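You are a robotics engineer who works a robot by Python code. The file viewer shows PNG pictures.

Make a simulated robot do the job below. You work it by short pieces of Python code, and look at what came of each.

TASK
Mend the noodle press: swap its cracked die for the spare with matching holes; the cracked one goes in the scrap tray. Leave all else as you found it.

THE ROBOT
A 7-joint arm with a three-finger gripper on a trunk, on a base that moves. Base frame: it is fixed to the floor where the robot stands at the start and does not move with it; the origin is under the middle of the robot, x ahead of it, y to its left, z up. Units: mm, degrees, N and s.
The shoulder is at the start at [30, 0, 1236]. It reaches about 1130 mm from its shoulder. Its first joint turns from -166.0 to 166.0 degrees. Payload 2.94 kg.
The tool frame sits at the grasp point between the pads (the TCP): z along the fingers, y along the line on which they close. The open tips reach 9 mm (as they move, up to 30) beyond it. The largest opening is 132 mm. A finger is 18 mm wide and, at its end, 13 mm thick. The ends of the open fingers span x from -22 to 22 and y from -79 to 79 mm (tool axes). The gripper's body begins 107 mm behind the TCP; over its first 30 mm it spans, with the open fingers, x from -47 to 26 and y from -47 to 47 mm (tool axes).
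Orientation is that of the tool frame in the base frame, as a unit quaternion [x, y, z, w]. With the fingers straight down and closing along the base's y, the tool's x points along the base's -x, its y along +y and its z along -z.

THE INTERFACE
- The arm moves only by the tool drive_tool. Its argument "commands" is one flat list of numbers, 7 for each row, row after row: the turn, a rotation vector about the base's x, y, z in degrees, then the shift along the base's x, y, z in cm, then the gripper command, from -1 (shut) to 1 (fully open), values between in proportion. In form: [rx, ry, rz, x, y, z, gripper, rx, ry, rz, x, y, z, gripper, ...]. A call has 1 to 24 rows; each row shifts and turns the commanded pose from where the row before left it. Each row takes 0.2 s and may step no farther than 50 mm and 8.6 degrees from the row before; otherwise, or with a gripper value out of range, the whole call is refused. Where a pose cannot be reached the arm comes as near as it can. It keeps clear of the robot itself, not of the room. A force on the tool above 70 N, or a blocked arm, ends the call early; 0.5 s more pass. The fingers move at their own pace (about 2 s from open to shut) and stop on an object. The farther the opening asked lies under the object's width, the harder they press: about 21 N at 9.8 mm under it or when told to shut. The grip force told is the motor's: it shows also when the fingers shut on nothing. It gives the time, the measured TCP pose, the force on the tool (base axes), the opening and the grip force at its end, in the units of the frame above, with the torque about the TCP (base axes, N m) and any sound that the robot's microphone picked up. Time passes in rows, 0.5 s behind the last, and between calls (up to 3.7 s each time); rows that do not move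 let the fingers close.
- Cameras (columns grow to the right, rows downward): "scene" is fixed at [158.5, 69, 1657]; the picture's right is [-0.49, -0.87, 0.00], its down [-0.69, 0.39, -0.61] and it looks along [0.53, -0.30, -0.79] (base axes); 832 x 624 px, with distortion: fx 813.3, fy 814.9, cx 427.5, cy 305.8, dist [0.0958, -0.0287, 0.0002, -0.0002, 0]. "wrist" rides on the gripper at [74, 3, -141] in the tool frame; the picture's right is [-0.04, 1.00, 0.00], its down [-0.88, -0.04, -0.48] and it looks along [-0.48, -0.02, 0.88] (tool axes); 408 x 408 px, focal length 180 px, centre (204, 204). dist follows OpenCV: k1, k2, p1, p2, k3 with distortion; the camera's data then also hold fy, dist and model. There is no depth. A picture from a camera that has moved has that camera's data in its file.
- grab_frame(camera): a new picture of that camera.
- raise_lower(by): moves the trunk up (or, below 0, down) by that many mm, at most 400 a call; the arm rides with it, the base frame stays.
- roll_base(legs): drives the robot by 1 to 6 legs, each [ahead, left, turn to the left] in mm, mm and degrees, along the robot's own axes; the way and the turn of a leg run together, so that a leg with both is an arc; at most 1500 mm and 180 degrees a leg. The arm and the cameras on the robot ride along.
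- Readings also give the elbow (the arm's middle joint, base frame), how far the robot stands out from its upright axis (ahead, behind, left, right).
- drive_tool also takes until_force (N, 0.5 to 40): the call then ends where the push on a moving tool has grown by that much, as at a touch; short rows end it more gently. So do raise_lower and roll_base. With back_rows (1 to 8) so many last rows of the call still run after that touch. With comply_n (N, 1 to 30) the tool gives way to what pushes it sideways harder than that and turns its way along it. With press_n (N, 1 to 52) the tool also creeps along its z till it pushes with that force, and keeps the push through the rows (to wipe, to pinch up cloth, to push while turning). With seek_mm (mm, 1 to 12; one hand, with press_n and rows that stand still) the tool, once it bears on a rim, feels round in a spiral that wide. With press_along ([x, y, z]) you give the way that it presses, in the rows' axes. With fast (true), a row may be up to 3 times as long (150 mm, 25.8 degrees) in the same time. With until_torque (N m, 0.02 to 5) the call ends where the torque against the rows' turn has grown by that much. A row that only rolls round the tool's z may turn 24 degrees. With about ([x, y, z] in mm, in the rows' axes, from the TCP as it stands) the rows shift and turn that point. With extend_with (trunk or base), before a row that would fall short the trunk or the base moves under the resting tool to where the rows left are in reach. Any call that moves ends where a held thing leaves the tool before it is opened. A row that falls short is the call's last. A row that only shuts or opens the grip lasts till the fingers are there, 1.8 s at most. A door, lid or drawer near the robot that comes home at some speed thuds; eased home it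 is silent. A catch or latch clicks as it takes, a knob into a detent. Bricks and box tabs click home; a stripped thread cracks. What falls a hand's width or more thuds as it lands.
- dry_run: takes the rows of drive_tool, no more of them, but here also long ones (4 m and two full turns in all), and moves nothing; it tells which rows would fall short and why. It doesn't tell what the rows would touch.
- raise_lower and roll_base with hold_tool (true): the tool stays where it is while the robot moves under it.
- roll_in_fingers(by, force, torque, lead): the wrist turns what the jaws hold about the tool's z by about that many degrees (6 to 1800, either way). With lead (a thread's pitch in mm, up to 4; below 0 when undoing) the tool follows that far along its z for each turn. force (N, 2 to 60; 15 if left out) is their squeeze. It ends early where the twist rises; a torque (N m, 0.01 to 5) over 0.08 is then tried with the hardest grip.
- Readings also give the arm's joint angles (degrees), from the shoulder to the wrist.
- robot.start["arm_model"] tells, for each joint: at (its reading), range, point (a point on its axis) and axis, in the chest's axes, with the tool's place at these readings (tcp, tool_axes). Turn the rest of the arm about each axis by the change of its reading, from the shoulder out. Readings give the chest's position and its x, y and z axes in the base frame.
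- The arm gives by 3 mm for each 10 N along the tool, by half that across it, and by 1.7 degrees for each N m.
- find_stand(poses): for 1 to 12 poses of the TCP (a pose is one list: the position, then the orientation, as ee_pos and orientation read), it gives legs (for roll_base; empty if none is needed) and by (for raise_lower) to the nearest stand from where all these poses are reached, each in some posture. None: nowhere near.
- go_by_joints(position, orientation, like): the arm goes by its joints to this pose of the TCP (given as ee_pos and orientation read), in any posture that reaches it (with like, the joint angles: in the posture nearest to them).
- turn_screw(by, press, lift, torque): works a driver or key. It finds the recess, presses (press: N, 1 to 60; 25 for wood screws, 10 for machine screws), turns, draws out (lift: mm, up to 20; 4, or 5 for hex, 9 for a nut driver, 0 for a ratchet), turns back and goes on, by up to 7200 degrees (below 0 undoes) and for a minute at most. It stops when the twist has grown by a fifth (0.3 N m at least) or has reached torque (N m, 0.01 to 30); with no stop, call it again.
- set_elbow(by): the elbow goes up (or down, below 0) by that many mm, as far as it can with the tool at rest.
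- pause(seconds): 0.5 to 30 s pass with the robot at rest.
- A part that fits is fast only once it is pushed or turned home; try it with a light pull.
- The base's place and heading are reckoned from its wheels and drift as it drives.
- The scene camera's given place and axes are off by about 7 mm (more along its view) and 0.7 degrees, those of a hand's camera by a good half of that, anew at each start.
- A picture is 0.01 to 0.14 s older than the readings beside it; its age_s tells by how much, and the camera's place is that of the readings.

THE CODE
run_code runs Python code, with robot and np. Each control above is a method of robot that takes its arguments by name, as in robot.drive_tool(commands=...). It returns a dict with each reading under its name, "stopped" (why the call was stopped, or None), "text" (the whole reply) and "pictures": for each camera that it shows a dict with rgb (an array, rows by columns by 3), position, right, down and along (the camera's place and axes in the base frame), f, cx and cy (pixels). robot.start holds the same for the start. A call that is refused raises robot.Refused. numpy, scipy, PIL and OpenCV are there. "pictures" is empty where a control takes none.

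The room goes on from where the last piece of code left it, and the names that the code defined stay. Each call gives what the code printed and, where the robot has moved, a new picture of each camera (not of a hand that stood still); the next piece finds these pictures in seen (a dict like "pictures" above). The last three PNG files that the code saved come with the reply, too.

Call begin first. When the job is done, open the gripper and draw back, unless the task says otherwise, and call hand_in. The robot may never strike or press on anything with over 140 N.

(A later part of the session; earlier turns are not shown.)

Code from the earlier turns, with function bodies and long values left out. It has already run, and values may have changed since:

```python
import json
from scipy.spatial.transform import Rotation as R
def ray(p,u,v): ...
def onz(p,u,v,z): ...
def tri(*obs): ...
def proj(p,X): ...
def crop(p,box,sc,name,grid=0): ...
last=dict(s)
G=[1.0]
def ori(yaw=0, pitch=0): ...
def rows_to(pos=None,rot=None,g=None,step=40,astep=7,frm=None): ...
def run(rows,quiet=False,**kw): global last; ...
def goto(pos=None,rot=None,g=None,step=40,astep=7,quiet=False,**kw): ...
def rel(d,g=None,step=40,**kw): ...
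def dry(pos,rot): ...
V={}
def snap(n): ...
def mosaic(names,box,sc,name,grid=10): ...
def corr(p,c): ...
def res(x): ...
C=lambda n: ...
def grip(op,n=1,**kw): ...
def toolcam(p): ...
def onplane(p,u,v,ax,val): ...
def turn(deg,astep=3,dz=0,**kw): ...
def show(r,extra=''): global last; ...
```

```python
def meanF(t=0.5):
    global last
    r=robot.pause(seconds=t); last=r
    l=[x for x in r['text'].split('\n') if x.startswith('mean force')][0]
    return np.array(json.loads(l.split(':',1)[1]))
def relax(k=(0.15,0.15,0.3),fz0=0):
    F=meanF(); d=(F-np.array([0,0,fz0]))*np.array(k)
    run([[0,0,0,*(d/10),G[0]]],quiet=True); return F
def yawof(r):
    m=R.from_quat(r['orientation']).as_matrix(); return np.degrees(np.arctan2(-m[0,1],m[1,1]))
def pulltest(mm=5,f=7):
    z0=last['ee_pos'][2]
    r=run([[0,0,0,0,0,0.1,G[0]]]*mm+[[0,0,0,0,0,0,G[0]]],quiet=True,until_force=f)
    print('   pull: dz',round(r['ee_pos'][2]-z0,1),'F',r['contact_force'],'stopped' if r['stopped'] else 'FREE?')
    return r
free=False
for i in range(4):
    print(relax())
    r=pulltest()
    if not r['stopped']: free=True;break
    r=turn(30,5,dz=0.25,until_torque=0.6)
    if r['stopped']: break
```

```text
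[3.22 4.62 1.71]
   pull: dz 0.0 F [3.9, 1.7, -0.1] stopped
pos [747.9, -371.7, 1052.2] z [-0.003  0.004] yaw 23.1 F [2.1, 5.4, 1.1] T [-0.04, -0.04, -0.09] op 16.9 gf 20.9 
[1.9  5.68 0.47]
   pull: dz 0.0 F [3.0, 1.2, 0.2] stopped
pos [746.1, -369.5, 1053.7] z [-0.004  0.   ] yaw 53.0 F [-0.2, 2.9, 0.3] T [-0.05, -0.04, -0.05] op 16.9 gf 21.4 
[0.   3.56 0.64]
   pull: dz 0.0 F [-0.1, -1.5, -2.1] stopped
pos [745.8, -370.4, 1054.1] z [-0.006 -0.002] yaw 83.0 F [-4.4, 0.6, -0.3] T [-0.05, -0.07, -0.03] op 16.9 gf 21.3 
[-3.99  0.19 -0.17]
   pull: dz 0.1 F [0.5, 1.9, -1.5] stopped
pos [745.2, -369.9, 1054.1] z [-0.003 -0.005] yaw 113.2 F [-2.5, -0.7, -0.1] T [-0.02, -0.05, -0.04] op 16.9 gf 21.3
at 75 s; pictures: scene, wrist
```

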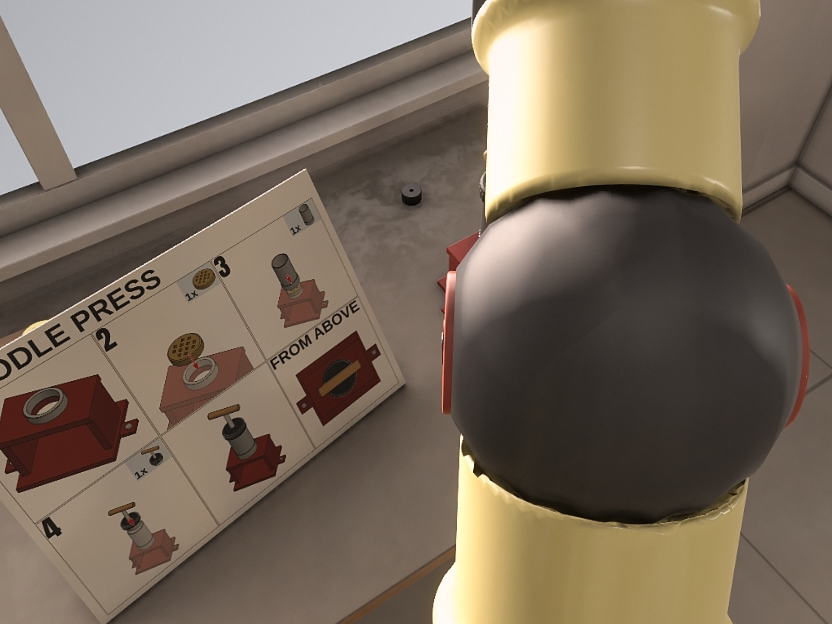

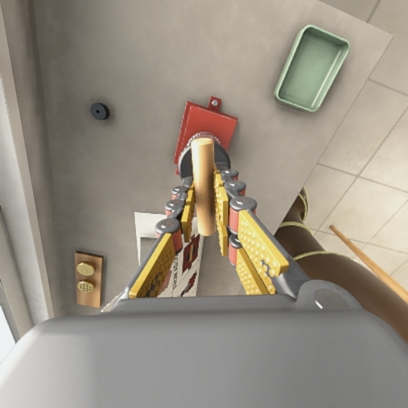

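```python
TOT=113.2+86.8
AXM=np.array([745.9,-371.8])
def regrip_back(yaw,z):
    grip(132,quiet=True)
    goto([*AXM,z],ori(yaw,0),astep=8,quiet=True)
    goto([*AXM,z],ori(yaw,0),quiet=True)
    grip(0,quiet=True); F=meanF(); show(last)
regrip_back(-66.8,1054.1)
for i in range(6):
    print(relax())
    r=pulltest()
    if not r['stopped']: free=True;break
    r=turn(30,5,dz=0.25,until_torque=0.6); TOT+=30
    if r['stopped']: break
print(TOT,free)
```

```text
pos [744.9, -370.8, 1052.4] z [-0.002  0.001] yaw -66.7 F [0.0, -0.5, -0.2] T [-0.02, 0.01, -0.03] op 16.9 gf 20.6 
   | mean force: [-0.06, 0.48, 0.22]
[0.24 0.48 0.17]
   pull: dz 0.0 F [2.5, 0.3, 0.3] stopped
pos [744.7, -371.0, 1052.6] z [0.001 0.002] yaw -36.7 F [-1.1, 3.2, 0.0] T [-0.06, -0.04, -0.01] op 16.9 gf 21.1 
[-1.08  3.2   0.38]
   pull: dz 0.0 F [-0.2, -2.7, 0.2] stopped
pos [744.6, -371.0, 1052.9] z [-0.    -0.002] yaw -6.7 F [-0.5, -2.1, 0.9] T [-0.01, -0.01, -0.06] op 16.9 gf 21.1 
[-0.47 -2.7  -0.06]
   pull: dz 0.0 F [1.3, 0.3, 0.2] stopped
pos [744.5, -371.3, 1053.1] z [ 0.    -0.002] yaw 23.5 F [0.2, -2.5, 0.7] T [-0.04, -0.06, -0.06] op 16.9 gf 20.9 
[ 0.6  -2.84 -0.02]
   pull: dz 0.0 F [2.2, -1.6, -0.5] stopped
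pos [745.4, -372.6, 1053.7] z [0.002 0.001] yaw 53.2 F [0.8, -2.9, -0.4] T [-0.02, -0.04, -0.05] op 16.9 gf 20.7 
[ 0.62 -2.52  0.22]
   pull: dz 0.0 F [1.5, -2.8, 0.7] stopped
pos [745.6, -372.8, 1053.9] z [0. 0.] yaw 83.2 F [1.6, -0.5, 0.2] T [-0.03, -0.05, -0.06] op 16.9 gf 20.8 
[ 2.29 -0.74 -0.27]
   pull: dz 0.0 F [2.3, -2.2, 0.3] stopped
pos [745.9, -372.8, 1054.2] z [0.001 0.004] yaw 113.5 F [0.6, -1.1, 1.0] T [-0.06, -0.03, -0.06] op 16.9 gf 21.1 
380.0 False
at 108 s; pictures: scene, wrist
```

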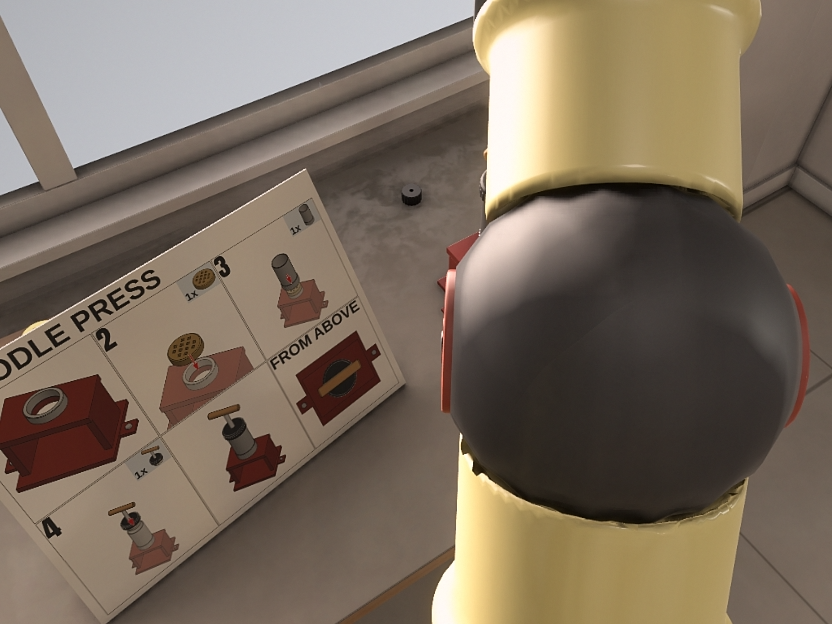

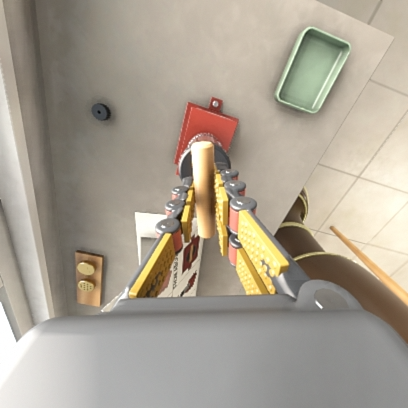

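```python
AXM=np.array([745.5,-371.8])
def settle(pos,rot,tol=0.6,n=3):
    for i in range(n):
        e=np.array(pos)-np.array(last['ee_pos'])
        a=np.degrees((rot*R.from_quat(last['orientation']).inv()).magnitude())
        if np.linalg.norm(e)<tol and a<0.5: break
        run(rows_to(pos,rot)+[[0,0,0,0,0,0,G[0]]]*2,quiet=True)
def regrip_back(yaw,z):
    grip(132,quiet=True)
    run(rows_to([*AXM,z],ori(yaw,0),astep=8)+[[0,0,0,0,0,0,G[0]]]*2,quiet=True)
    settle([*AXM,z],ori(yaw,0))
    grip(0,quiet=True); F=meanF(); show(last)
regrip_back(-66.6,1055.6)
for i in range(6):
    print(relax())
    r=pulltest()
    if not r['stopped']: free=True;break
    r=turn(30,5,dz=0.25,until_torque=0.6); TOT+=30
    if r['stopped']: break
print(TOT,free)
```

```text
pos [746.2, -372.3, 1054.7] z [-0.    -0.006] yaw 140.2 F [-0.4, -3.7, -0.2] T [0.04, -0.02, 0.02] op 16.9 gf 20.4 
   | mean force: [-0.06, -3.57, 0.29]
[ 0.51 -3.53 -0.32]
   pull: dz 0.0 F [1.6, -0.7, -0.6] stopped
pos [746.4, -372.2, 1054.7] z [-0.012 -0.017] yaw 141.4 F [-2.2, -4.9, -0.3] T [0.17, -0.05, -0.03] op 16.9 gf 20.9 
   | out of reach, approached as far as the arm can: row 1 (row 1: joint 7 at its end (1 is at the shoulder); short by 2.0 mm and 4.0 degrees)
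[-2.29 -5.23  0.15]
   pull: dz 0.1 F [0.7, -4.3, 0.0] stopped
pos [746.4, -372.1, 1054.7] z [-0.018 -0.028] yaw 142.7 F [-3.0, -6.7, 0.0] T [0.13, -0.07, -0.05] op 17.1 gf 21.0 
   | out of reach, approached as far as the arm can: row 1 (row 1: joint 7 at its end (1 is at the shoulder); short by 2.0 mm and 4.0 degrees)
[-3.97 -7.26 -0.21]
   pull: dz 0.2 F [-0.6, -3.2, -0.8] stopped
pos [746.3, -372.2, 1054.9] z [-0.017 -0.024] yaw 142.5 F [-0.6, -3.4, 0.6] T [0.09, -0.12, 0.0] op 16.7 gf 21.2 
   | out of reach, approached as far as the arm can: row 1 (row 1: joint 7 at its end (1 is at the shoulder); short by 0.0 mm and 5.0 degrees)
[-1.14 -2.84  0.04]
   pull: dz 0.0 F [1.3, -1.0, -0.1] stopped
pos [746.2, -372.3, 1054.9] z [-0.017 -0.024] yaw 142.5 F [1.9, -0.9, 0.7] T [-0.01, 0.0, -0.04] op 16.7 gf 20.6 
   | out of reach, approached as far as the arm can: row 1 (row 1: joint 7 at its end (1 is at the shoulder); short by 0.0 mm and 5.0 degrees)
[ 1.78 -0.37 -0.22]
   pull: dz -7.3 F [18.7, -12.8, 21.1] stopped
pos [737.7, -364.9, 1047.3] z [-0.034 -0.014] yaw 142.2 F [-11.9, 5.3, -4.4] T [0.12, 0.12, -0.01] op 16.3 gf 20.5 
   | out of reach, approached as far as the arm can: row 1 (row 1: joint 7 at its end (1 is at the shoulder); short by 1.0 mm and 5.0 degrees)
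[-14.67   8.46  -3.85]
   pull: dz 0.0 F [0.8, 0.4, 0.1] stopped
pos [737.5, -364.8, 1047.3] z [-0.031 -0.017] yaw 142.1 F [1.1, -0.4, 0.8] T [-0.03, -0.08, 0.01] op 16.3 gf 19.7 
   | out of reach, approached as far as the arm can: row 1 (row 1: joint 7 at its end (1 is at the shoulder); short by 0.0 mm and 5.0 degrees)
560.0 False
at 134 s; pictures: scene, wrist
```

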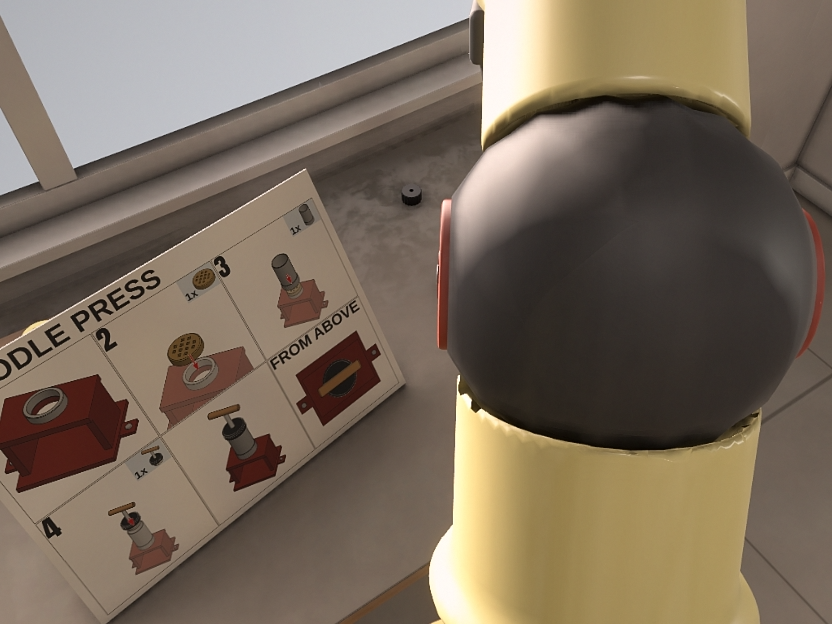

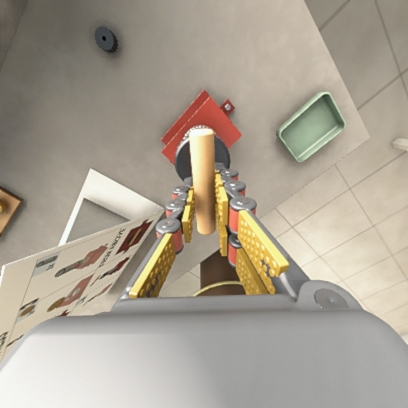

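```python
print(last['joint angles'],last['trunk travel left (down, up)'],last['elbow'])
TOT=380+28.6
grip(132)
run([[0,0,-5,0,0,0.5,1]]*4+[[0,0,0,0,0,2,1]]*2)
def yaw_by(deg):
    n=int(np.ceil(abs(deg)/12)); 
    if n: return run([[0,0,deg/n,0,0,0,G[0]]]*n+[[0,0,0,0,0,0,G[0]]],quiet=True)
def yaw_by(deg):
    n=int(np.ceil(abs(deg)/8)); 
    if n: return run([[0,0,deg/n,0,0,0,G[0]]]*n+[[0,0,0,0,0,0,G[0]]],quiet=True)
yaw_by(-160); 
settle([*AXM,1110],ori(-38,0)); show(last)
print(last['joint angles'],last['trunk travel left (down, up)'],last['elbow'])
snap('c0'); crop(V['c0'],(140,90,270,230),7,'a.png',10)
```

```text
[32.1, 33.5, 20.9, 75.0, -2.1, 51.4, -172.9] [-330.0, 210.0] [447.2, -176.5, 1549.9]
pos [737.7, -364.6, 1047.6] z [-0.03  -0.015] yaw 142.1 F [-0.7, -0.7, -0.1] T [-0.01, -0.04, -0.01] op 131.6 gf 0.0 
   | mean force: [0.45, 0.21, -0.28]
pos [735.9, -365.3, 1107.0] z [-0.035 -0.001] yaw 122.0 F [0.0, 0.1, -0.4] T [-0.01, 0.02, 0.0] op 131.6 gf 0.0 
pos [745.1, -372.4, 1109.3] z [-0.008  0.003] yaw -38.4 F [0.3, -0.8, -0.1] T [0.01, 0.03, 0.02] op 131.6 gf 0.1 
   | mean force: [0.02, -0.35, -0.36]
[32.8, 30.4, 18.5, 73.0, -0.1, 58.1, 5.5] [-322.0, 218.0] [429.1, -171.1, 1569.1]
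at 145 s; pictures: scene, wrist, a.png
```

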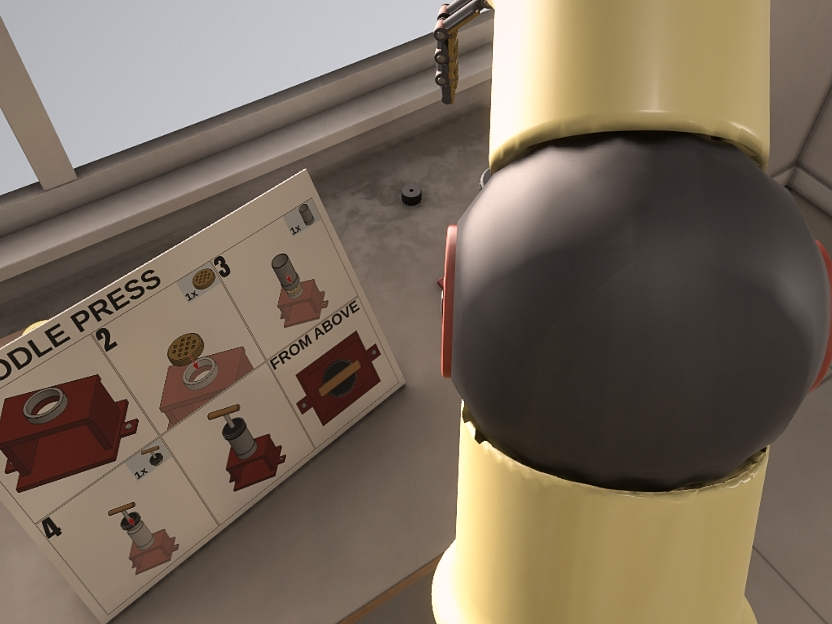

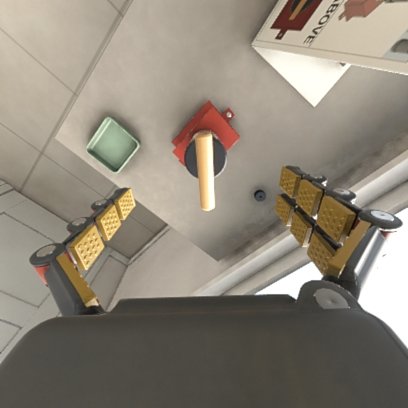

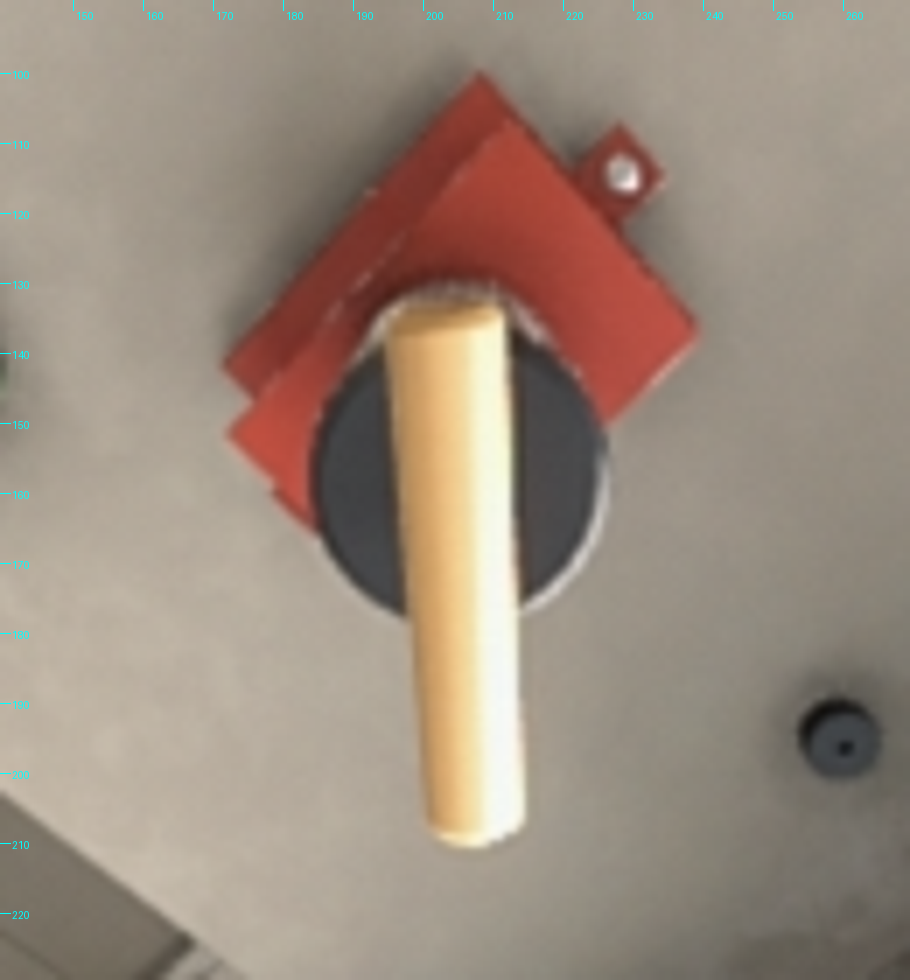

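```python
def down_grip(yaw,z):
    run(rows_to([*AXM,z],ori(yaw,0),step=15)+[[0,0,0,0,0,0,G[0]]]*2,quiet=True)
    settle([*AXM,z],ori(yaw,0))
    grip(0,quiet=True); F=meanF(); show(last)
def stroke(n):
    global TOT,free
    for i in range(n):
        if abs(last['joint angles'][6])>135: print('joint 7',last['joint angles'][6]); break
        F=relax()
        r=pulltest()
        if not r['stopped']: free=True;break
        r=turn(30,5,dz=0.25,until_torque=0.6); TOT+=30
        if r['stopped'] or 'out of reach' in r['text']: break
    print(TOT,free)
down_grip(-38,1056)
stroke(5)
```

```text
pos [745.6, -371.4, 1055.3] z [0.001 0.002] yaw -37.7 F [3.5, 3.5, 0.3] T [0.01, -0.02, 0.01] op 16.9 gf 20.9 
   | mean force: [2.41, 3.18, 0.32]
   pull: dz 0.0 F [0.9, 1.5, 0.0] stopped
pos [745.6, -371.3, 1055.6] z [0.002 0.002] yaw -7.7 F [-1.0, 3.1, 0.8] T [0.09, 0.16, -0.04] op 16.9 gf 21.0 
   pull: dz 0.0 F [2.7, 0.8, -0.2] stopped
pos [745.6, -371.1, 1055.8] z [0.005 0.005] yaw 22.3 F [1.8, 1.6, -0.5] T [0.0, 0.0, -0.04] op 16.9 gf 21.2 
   pull: dz 0.0 F [0.8, 1.8, 0.2] stopped
pos [747.2, -371.1, 1057.8] z [0.    0.004] yaw 52.4 F [3.2, 1.1, 0.1] T [-0.02, -0.04, 0.0] op 16.9 gf 21.1 
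   pull: dz 0.0 F [-0.4, -1.3, -2.2] stopped
pos [747.2, -370.9, 1058.0] z [0.    0.003] yaw 82.3 F [-1.2, -2.6, -0.7] T [-0.03, 0.01, -0.03] op 16.9 gf 21.3 
   pull: dz 0.0 F [1.2, 2.5, -1.3] stopped
pos [747.0, -371.1, 1058.3] z [-0.004  0.001] yaw 112.2 F [1.4, 0.5, 0.0] T [-0.04, -0.05, -0.07] op 16.9 gf 21.5 
558.6 False
at 171 s; pictures: scene, wrist
```

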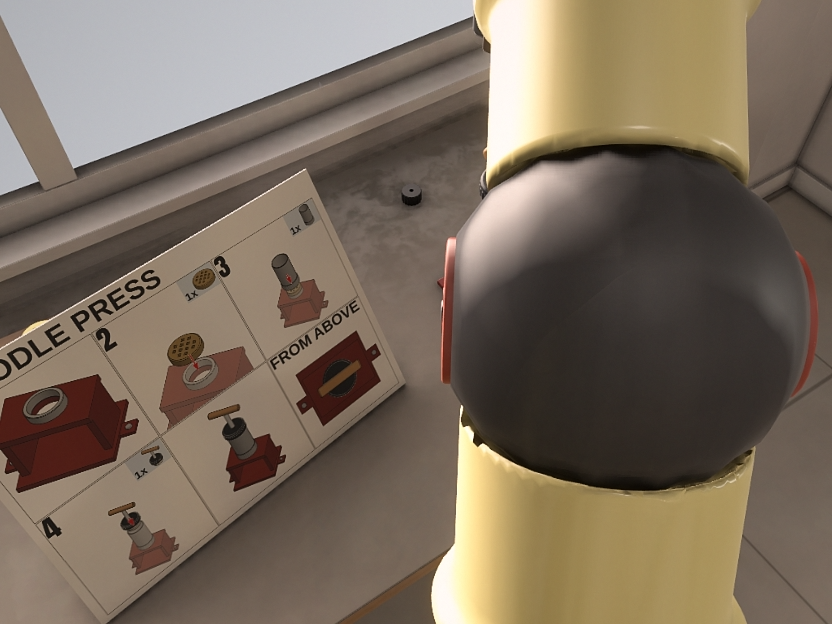

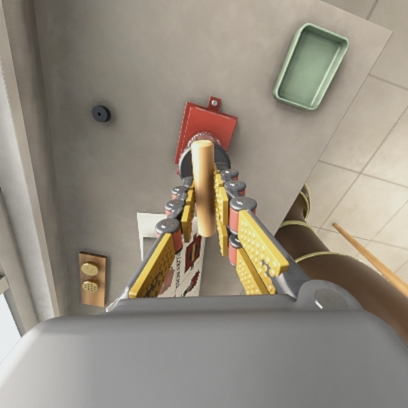

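```python
AXM=np.array([746.0,-371.8])
def regrip_back(deg,z):
    y=yawof(last)
    grip(132,quiet=True)
    yaw_by(deg)
    down_grip(y+deg,z)
relax(); r=pulltest()
if r['stopped']:
    regrip_back(-180,1057.5)
    stroke(6)
```

```text
pull: dz 0.0 F [0.8, -3.7, -1.1] stopped
pos [745.5, -370.8, 1058.3] z [-0.002 -0.003] yaw -67.8 F [-1.7, 1.1, 0.1] T [0.01, 0.0, 0.02] op 16.8 gf 20.8 
   | mean force: [-0.94, 0.22, 0.0]
   pull: dz 0.0 F [-1.3, -2.6, -0.8] stopped
pos [745.5, -370.8, 1058.6] z [-0.001 -0.002] yaw -38.2 F [-3.3, -0.1, 0.6] T [-0.03, -0.08, 0.0] op 16.8 gf 20.9 
   pull: dz 0.0 F [1.0, 1.9, 0.6] stopped
pos [744.6, -372.1, 1057.7] z [-0.    -0.002] yaw -8.1 F [2.4, 1.8, 0.5] T [-0.05, -0.02, -0.05] op 16.8 gf 21.1 
   pull: dz 0.0 F [2.4, 1.6, 0.2] stopped
pos [744.7, -372.1, 1057.9] z [ 0.    -0.002] yaw 21.9 F [-0.7, 2.2, -0.1] T [-0.01, -0.06, -0.06] op 16.8 gf 20.5 
   pull: dz 0.0 F [-1.2, -1.6, -0.1] stopped
pos [744.7, -372.1, 1058.2] z [ 0.001 -0.002] yaw 52.1 F [-2.3, -2.9, 0.8] T [-0.03, -0.04, -0.08] op 16.8 gf 20.9 
   pull: dz 0.0 F [0.1, -0.8, -0.8] stopped
pos [745.7, -372.0, 1057.4] z [0. 0.] yaw 82.0 F [0.2, -1.8, -0.3] T [-0.06, -0.02, -0.04] op 16.8 gf 21.4 
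   pull: dz 0.0 F [3.2, 0.2, -0.3] stopped
pos [745.5, -371.7, 1057.5] z [ 0. -0.] yaw 112.0 F [1.0, -0.5, 0.1] T [-0.07, -0.09, 0.01] op 16.8 gf 21.1 
738.6 False
at 209 s; pictures: scene, wrist
```

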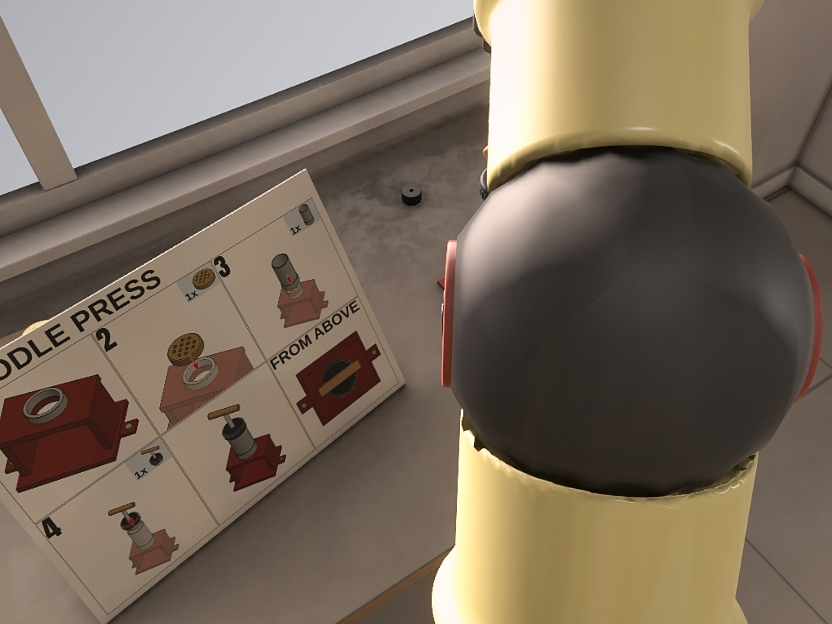

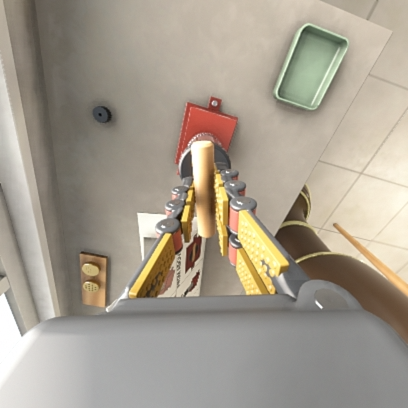

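```python
relax(); r=pulltest(8,14); print(r['text'])
```

```text
pull: dz 8.6 F [-1.2, 0.7, -4.7] FREE?
clock: 212.5
ee_pos: [745.8, -371.4, 1066.1]
orientation: [0.829, -0.559, -0.001, -0.001]
contact_force: [-1.2, 0.7, -4.7]
ft_torque: [0.0, 0.0, 0.01]
opening: 16.8
grasp_force: 21.2
joint angles: [32.8, 30.9, 22.0, 72.3, 0.2, 54.5, -145.0]
elbow: [432.2, -171.4, 1543.1]
joints allow a turn about the tool's z of: [310.0, -20.0]
trunk travel left (down, up): [-313.0, 227.0]
robot x, y, heading: [137.5, 3.3, -0.0]
stands out: [673.0, 279.0, 270.0, 464.0]
chest position: [145.3, -2.7, 1247.6]
chest axes: [[1.0, -0.0016, -0.0055], [0.0016, 1.0, 0.0023], [0.0055, -0.0023, 1.0]]
at 213 s; pictures: scene, wrist
```

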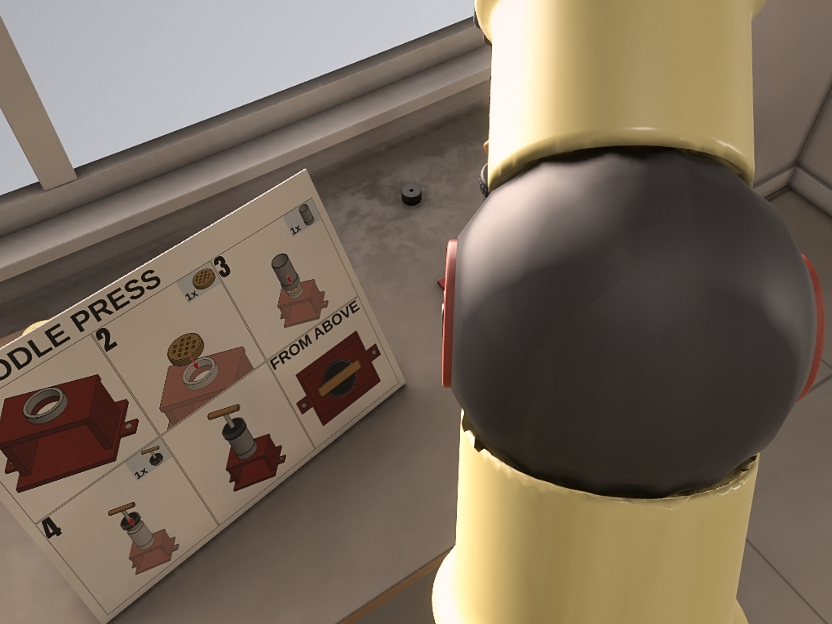

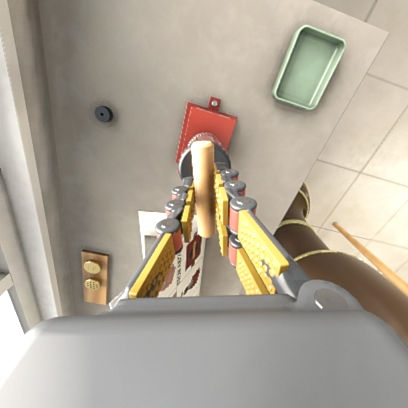

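```python
print(meanF(1))
P_FREE=np.array([745.6,-371.6,1057.5])
r=run([[0,0,0,0,0,0.3,G[0]]]*10+[[0,0,0,0,0,0,G[0]]]*3,until_force=8)
snap('l1'); crop(V['l1'],(140,80,270,220),7,'a.png',10)
crop(robot.grab_frame(camera='scene')['pictures']['scene'],(420,80,540,330),5,'b.png',10)
```

```text
[ 0.23 -0.11 -4.56]
pos [746.4, -371.0, 1095.8] z [-0.001  0.003] yaw 112.0 F [-0.7, -0.2, -4.2] T [0.0, -0.01, -0.01] op 16.8 gf 21.0 
   | mean force: [0.12, -0.06, -4.38]
at 216 s; pictures: scene, wrist, a.png, b.png
```

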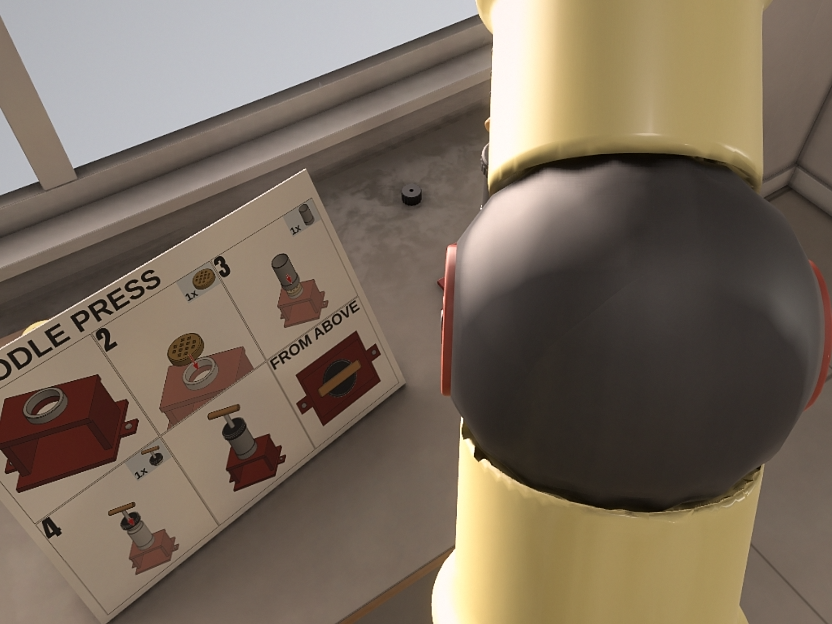

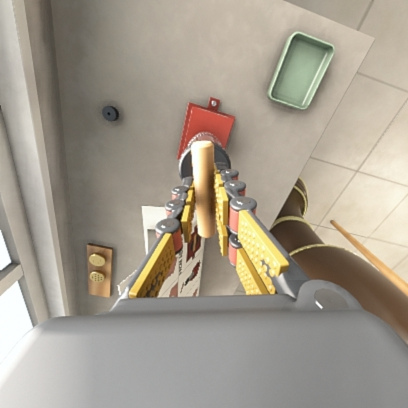

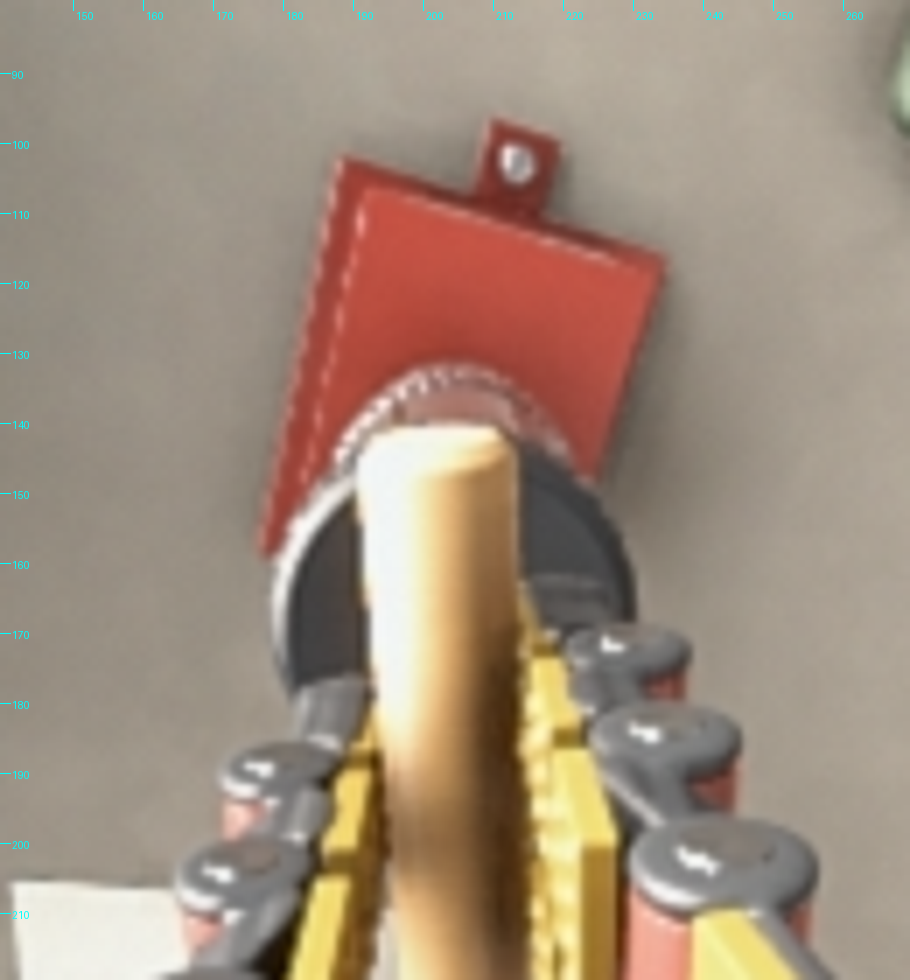

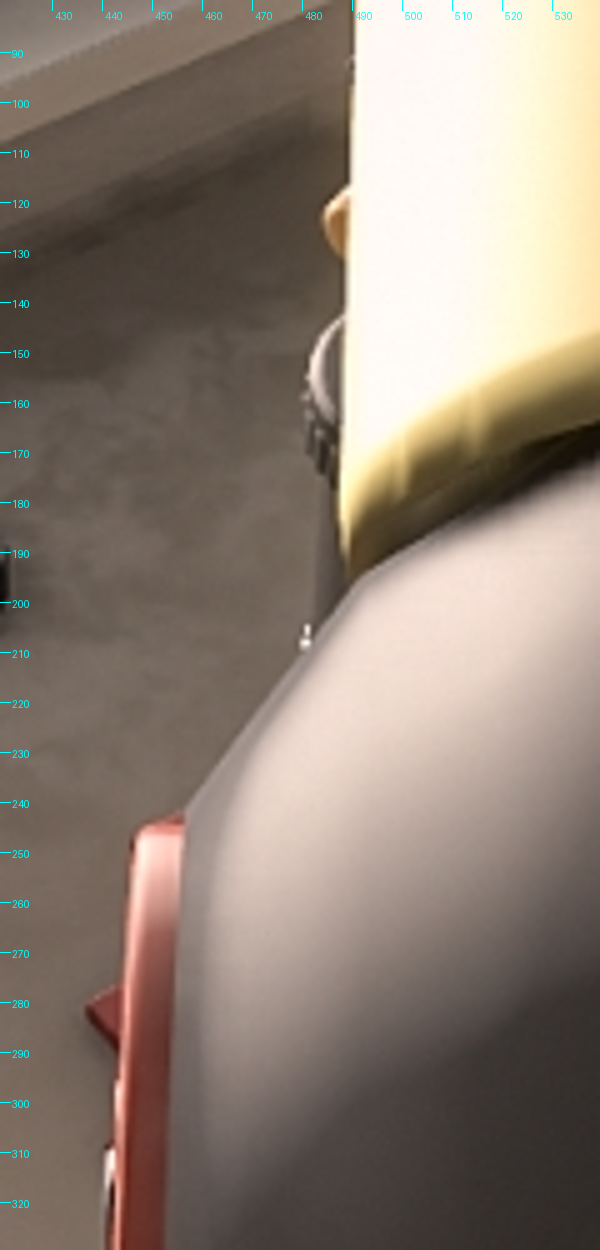

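```python
Z0=[0,0,0,0,0,0]
def hold(n=2): return [Z0+[G[0]]]*n
run([[0,0,0,0,0,0.8,G[0]]]*5+hold(),quiet=True)
run([[0,0,-4,0,0,0,G[0]]]*5+hold(),quiet=True)
PARK=np.array([570,-300.])
run(rows_to([*PARK,1130],ori(92,0),step=12)+hold())
run(rows_to([*PARK,990],ori(92,0),step=15)+hold())
snap('p0')
```

```text
pos [570.6, -299.7, 1129.8] z [ 0. -0.] yaw 91.9 F [-0.1, 0.4, -4.9] T [-0.02, 0.0, 0.03] op 16.8 gf 20.9 
   | mean force: [-0.54, 0.26, -4.05]
pos [567.8, -299.5, 989.1] z [ 0. -0.] yaw 91.9 F [0.1, 0.5, -5.3] T [0.01, -0.04, -0.04] op 16.8 gf 20.7 
   | mean force: [-0.02, 0.14, -4.63]
at 226 s; pictures: scene, wrist
```

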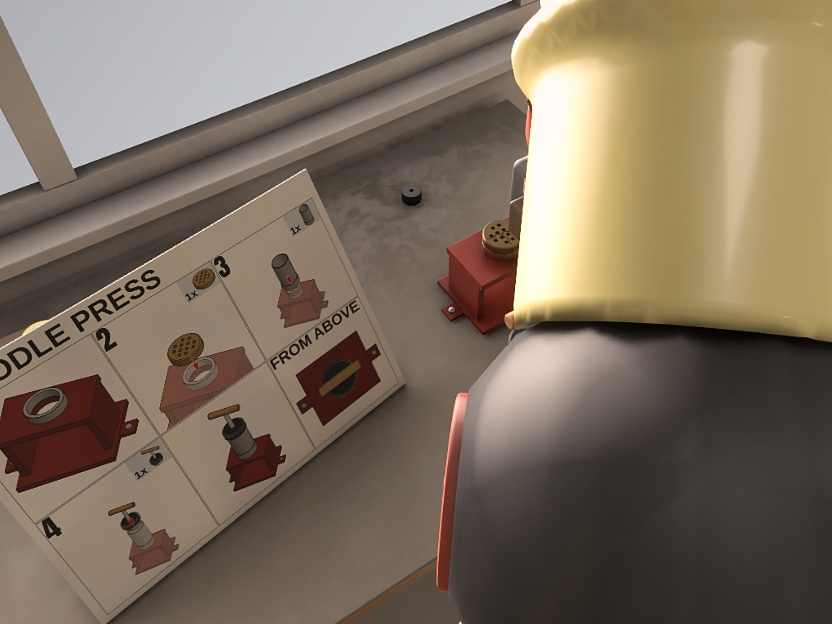

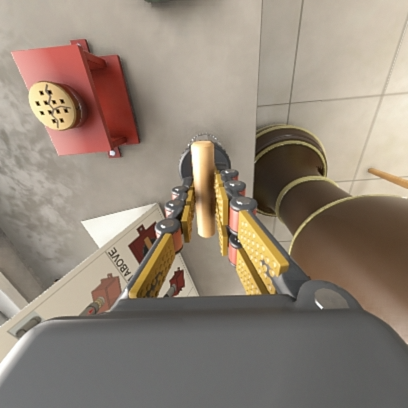

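```python
r=run([[0,0,0,0,0,-0.15,G[0]]]*22,until_force=5)
print(meanF(1)); show(last)
```

```text
pos [569.2, -299.7, 966.9] z [-0.     0.003] yaw 91.9 F [-0.3, -0.6, -4.5] T [0.06, -0.02, 0.02] op 16.8 gf 20.9 
   | stopped in row 19: the force on the tool changed by as much as was asked; the commanded pose now lies on the row's line, as far along as the tool got
[-0.43  0.02 -3.89]
pos [569.2, -299.6, 966.9] z [0.001 0.001] yaw 91.9 F [-0.7, 0.1, -4.7] T [0.04, -0.01, 0.0] op 16.8 gf 20.7 
   | mean force: [-0.43, 0.02, -3.89]
at 231 s; pictures: scene, wrist
```

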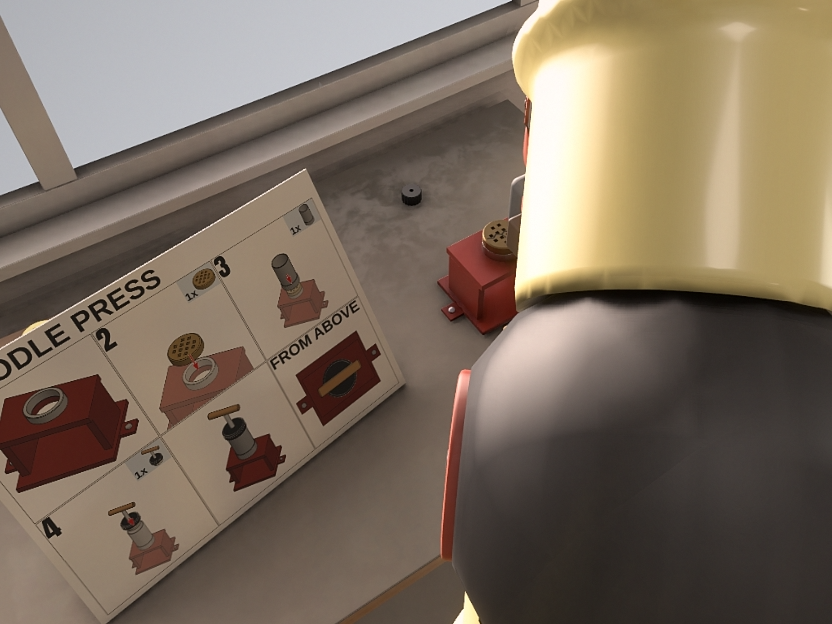

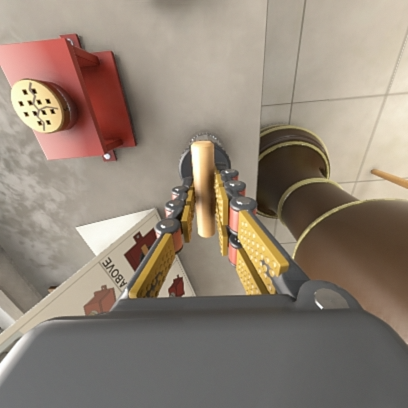

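```python
run([[0,0,0,0,0,-0.06,G[0]]]*2+hold(3))
PARKP=(np.array(last['ee_pos']),np.array(last['orientation']))
grip(60)
snap('p1')
run([[0,0,0,0,0,1.5,G[0]]]*6+hold())
snap('p2')
grip(90,quiet=True)
run(rows_to([*AXM,1050],ori(60,0),step=25)+hold(),quiet=True)
run(rows_to([*AXM,950],ori(60,0),step=25)+hold())
snap('d0'); crop(V['d0'],(140,100,270,230),7,'a.png',10)
```

```text
pos [568.1, -299.5, 967.5] z [ 0.001 -0.001] yaw 91.9 F [0.4, -0.4, -1.8] T [-0.03, -0.03, -0.03] op 16.8 gf 20.7 
   | mean force: [-0.31, -0.8, -1.21]
pos [567.6, -299.9, 964.6] z [0.006 0.   ] yaw 92.1 F [-1.2, 0.3, 0.1] T [0.0, 0.0, -0.01] op 60.1 gf 0.1 
   | mean force: [-0.01, -0.09, 0.65]
pos [568.4, -301.2, 1055.3] z [0.006 0.   ] yaw 91.9 F [0.2, 0.6, 0.8] T [0.02, -0.01, 0.0] op 60.1 gf 0.1 
   | mean force: [-0.09, -0.24, -0.07]
pos [746.7, -373.6, 950.8] z [-0.005  0.004] yaw 59.8 F [-1.0, 0.4, -0.1] T [0.05, 0.02, 0.0] op 89.7 gf 0.0 
   | mean force: [0.41, -0.17, -1.27]
at 241 s; pictures: scene, wrist, a.png
```

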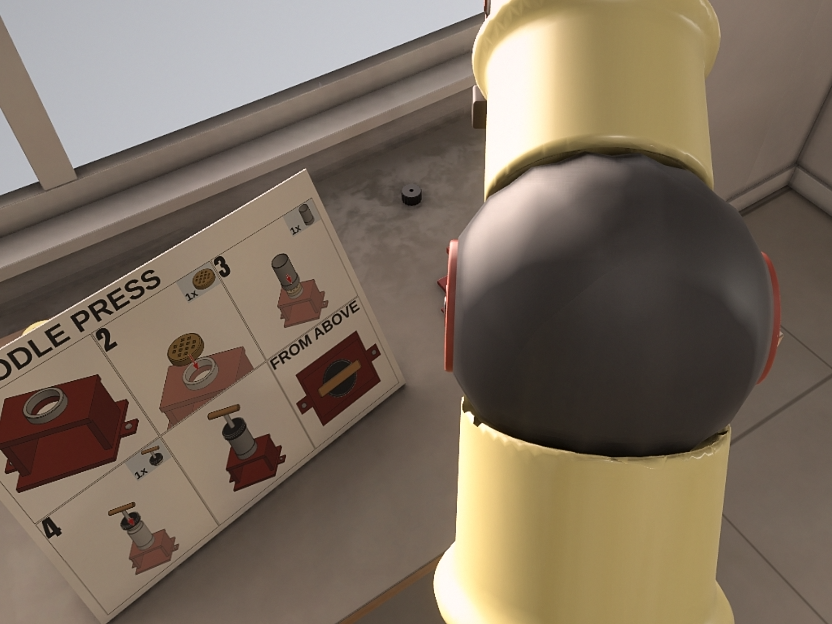

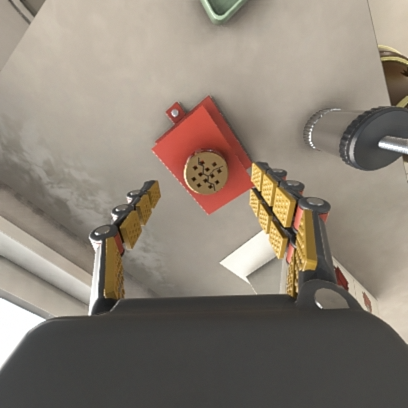

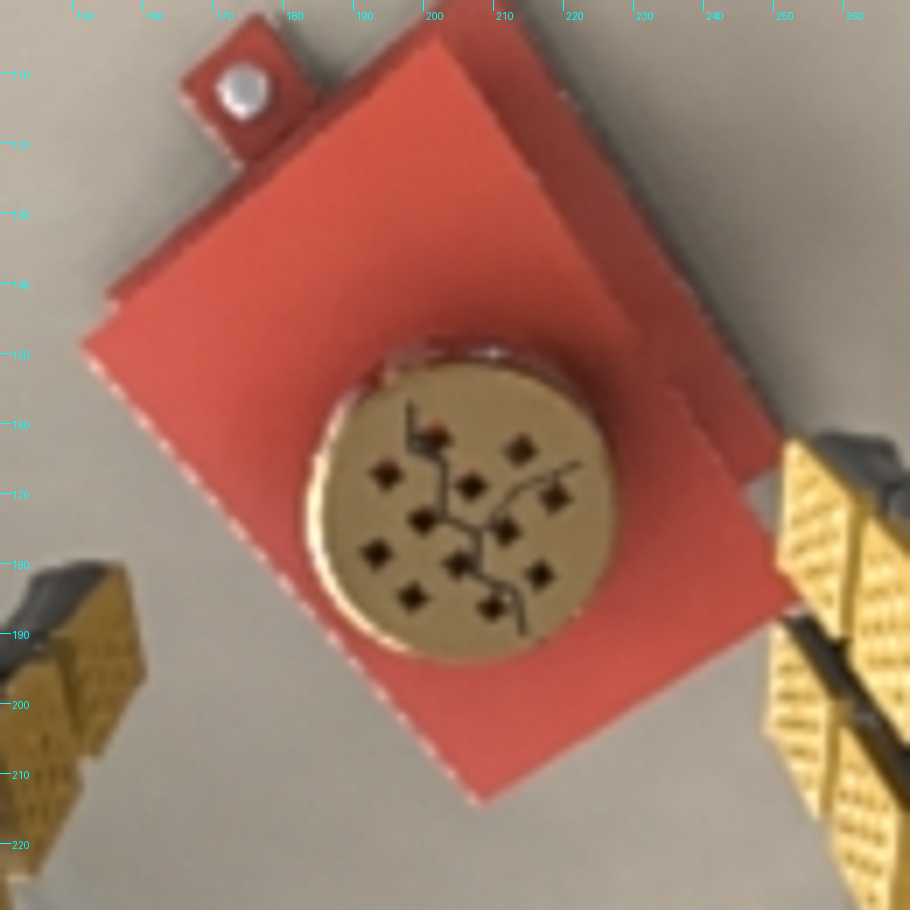

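```python
run(rows_to([746,-470,970],ori(93,0),step=25)+hold(),quiet=True)
run(rows_to([746,-462,915],ori(93,42),step=25,astep=5)+hold(3))
snap('d1'); crop(V['d1'],(150,150,270,270),9,'a.png',10)
crop(V['p1'],(0,60,100,160),9,'b.png',10)
```

```text
pos [749.6, -465.5, 919.8] z [-0.034  0.622] yaw 93.0 F [-0.3, -0.6, -0.2] T [-0.01, 0.0, 0.01] op 89.7 gf 0.0 
   | out of reach, approached as far as the arm can: row 9 (row 9: the arm is stretched; short by 5.0 mm and 4.0 degrees)
at 245 s; pictures: scene, wrist, a.png, b.png
```

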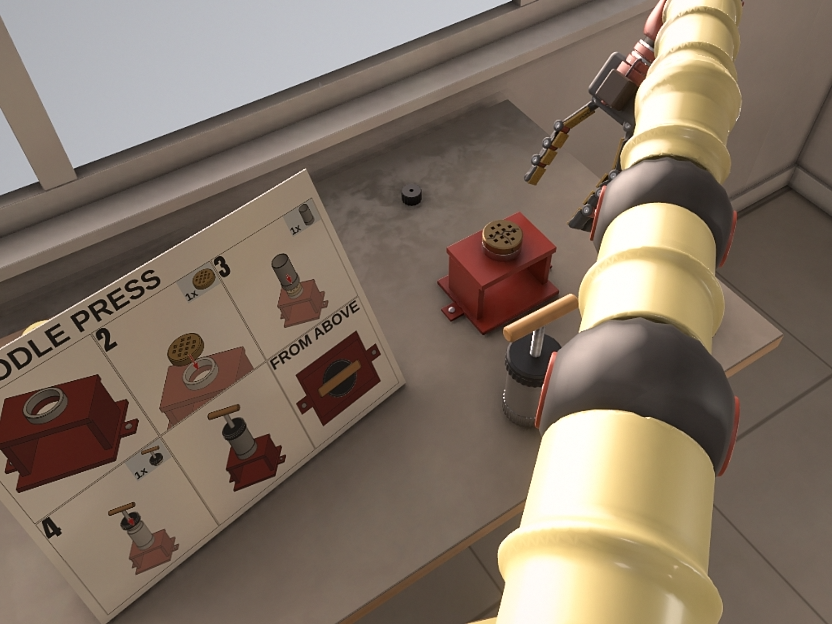

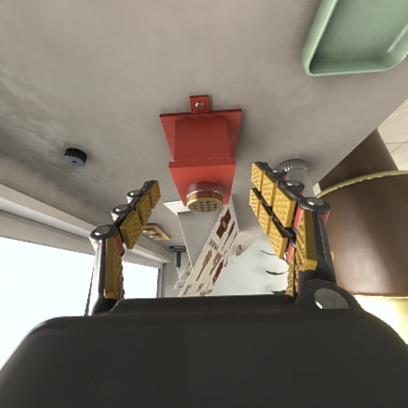

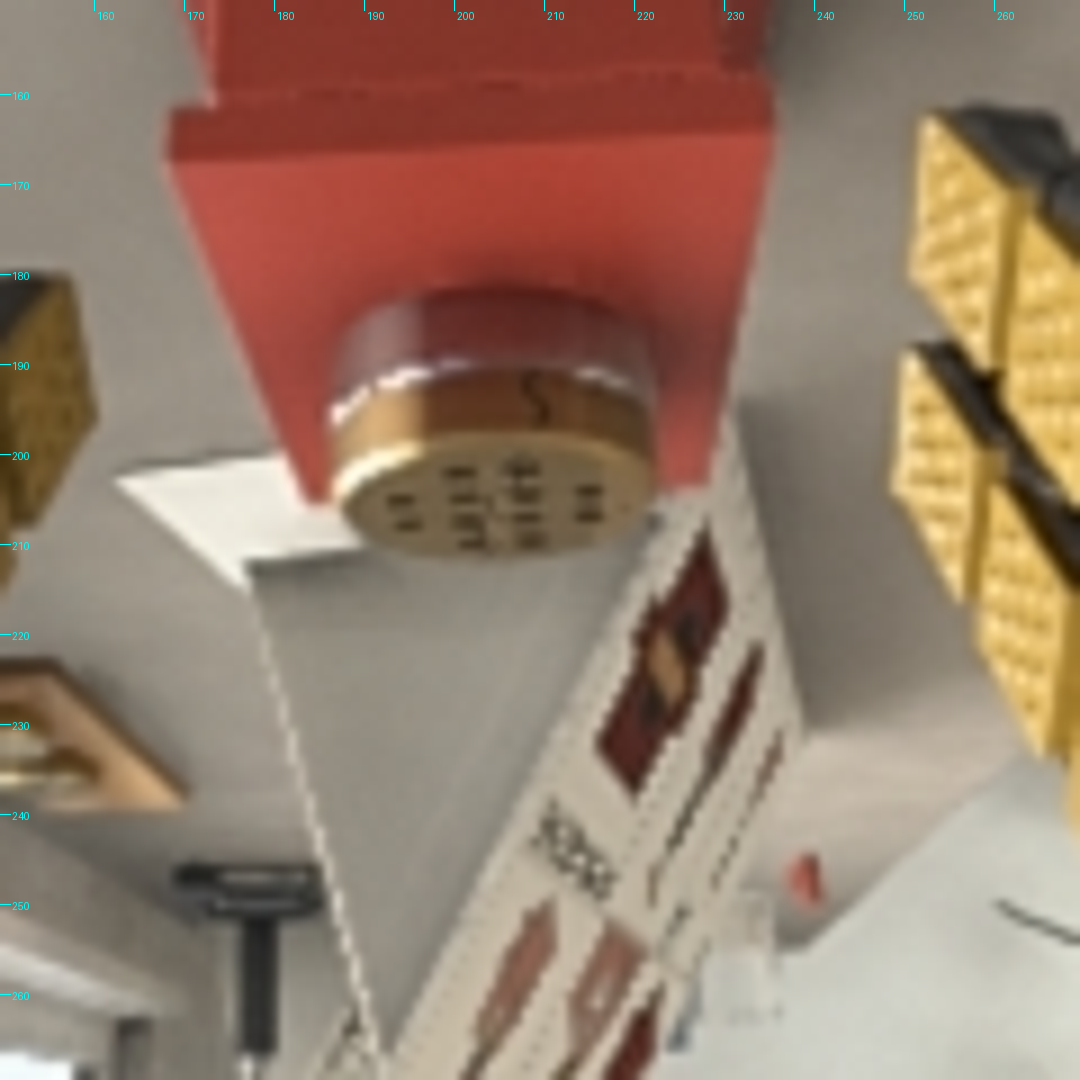

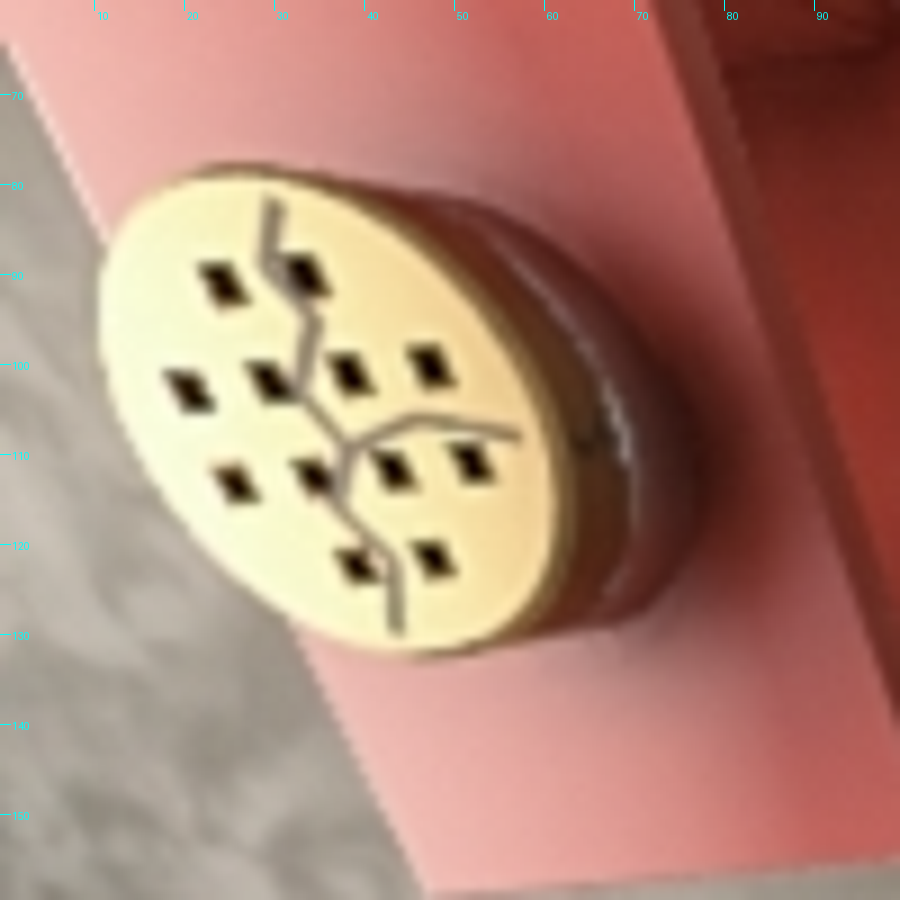

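```python
print(tri((C('d0'),205.7,174.4),(C('p1'),36.5,106.8),(C('d1'),204.3,205.5)))
p=C('d0')
zt=888
a=onz(p,183.5,173,zt);b=onz(p,227.5,173,zt);print(a,b,np.linalg.norm(a-b))
p=C('d1')
for n,v in dict(plate=181.7,ringtop=189.7,dietop=198).items(): print(n,onplane(p,205,v,1,-372.5-24.5))
a=onplane(p,186.2,205,1,-372.5);b=onplane(p,222.6,204,1,-372.5);print(a,b,np.linalg.norm(a-b))
print(onplane(p,202,165,1,-432.7))
Sx=robot.grab_frame(camera='scene')['pictures']['scene']; S_die0=Sx
crop(Sx,(440,200,570,340),8,'a.png',10)
```

```text
(array([ 745.8, -373. ,  891.2]), [1.0, 0.8, 0.6])
[ 766.85165356 -387.10515206  888.        ] [ 723.24411444 -358.4490413   888.        ] 52.18036174551465
plate [ 745.1 -397.   866.1]
ringtop [ 745.5 -397.   878.2]
dietop [ 746.  -397.   890.3]
[ 772.1 -372.5  889.3] [ 720.2 -372.5  889.2] 51.900096339024245
[ 749.3 -432.7  864. ]
at 245 s; pictures: a.png
```

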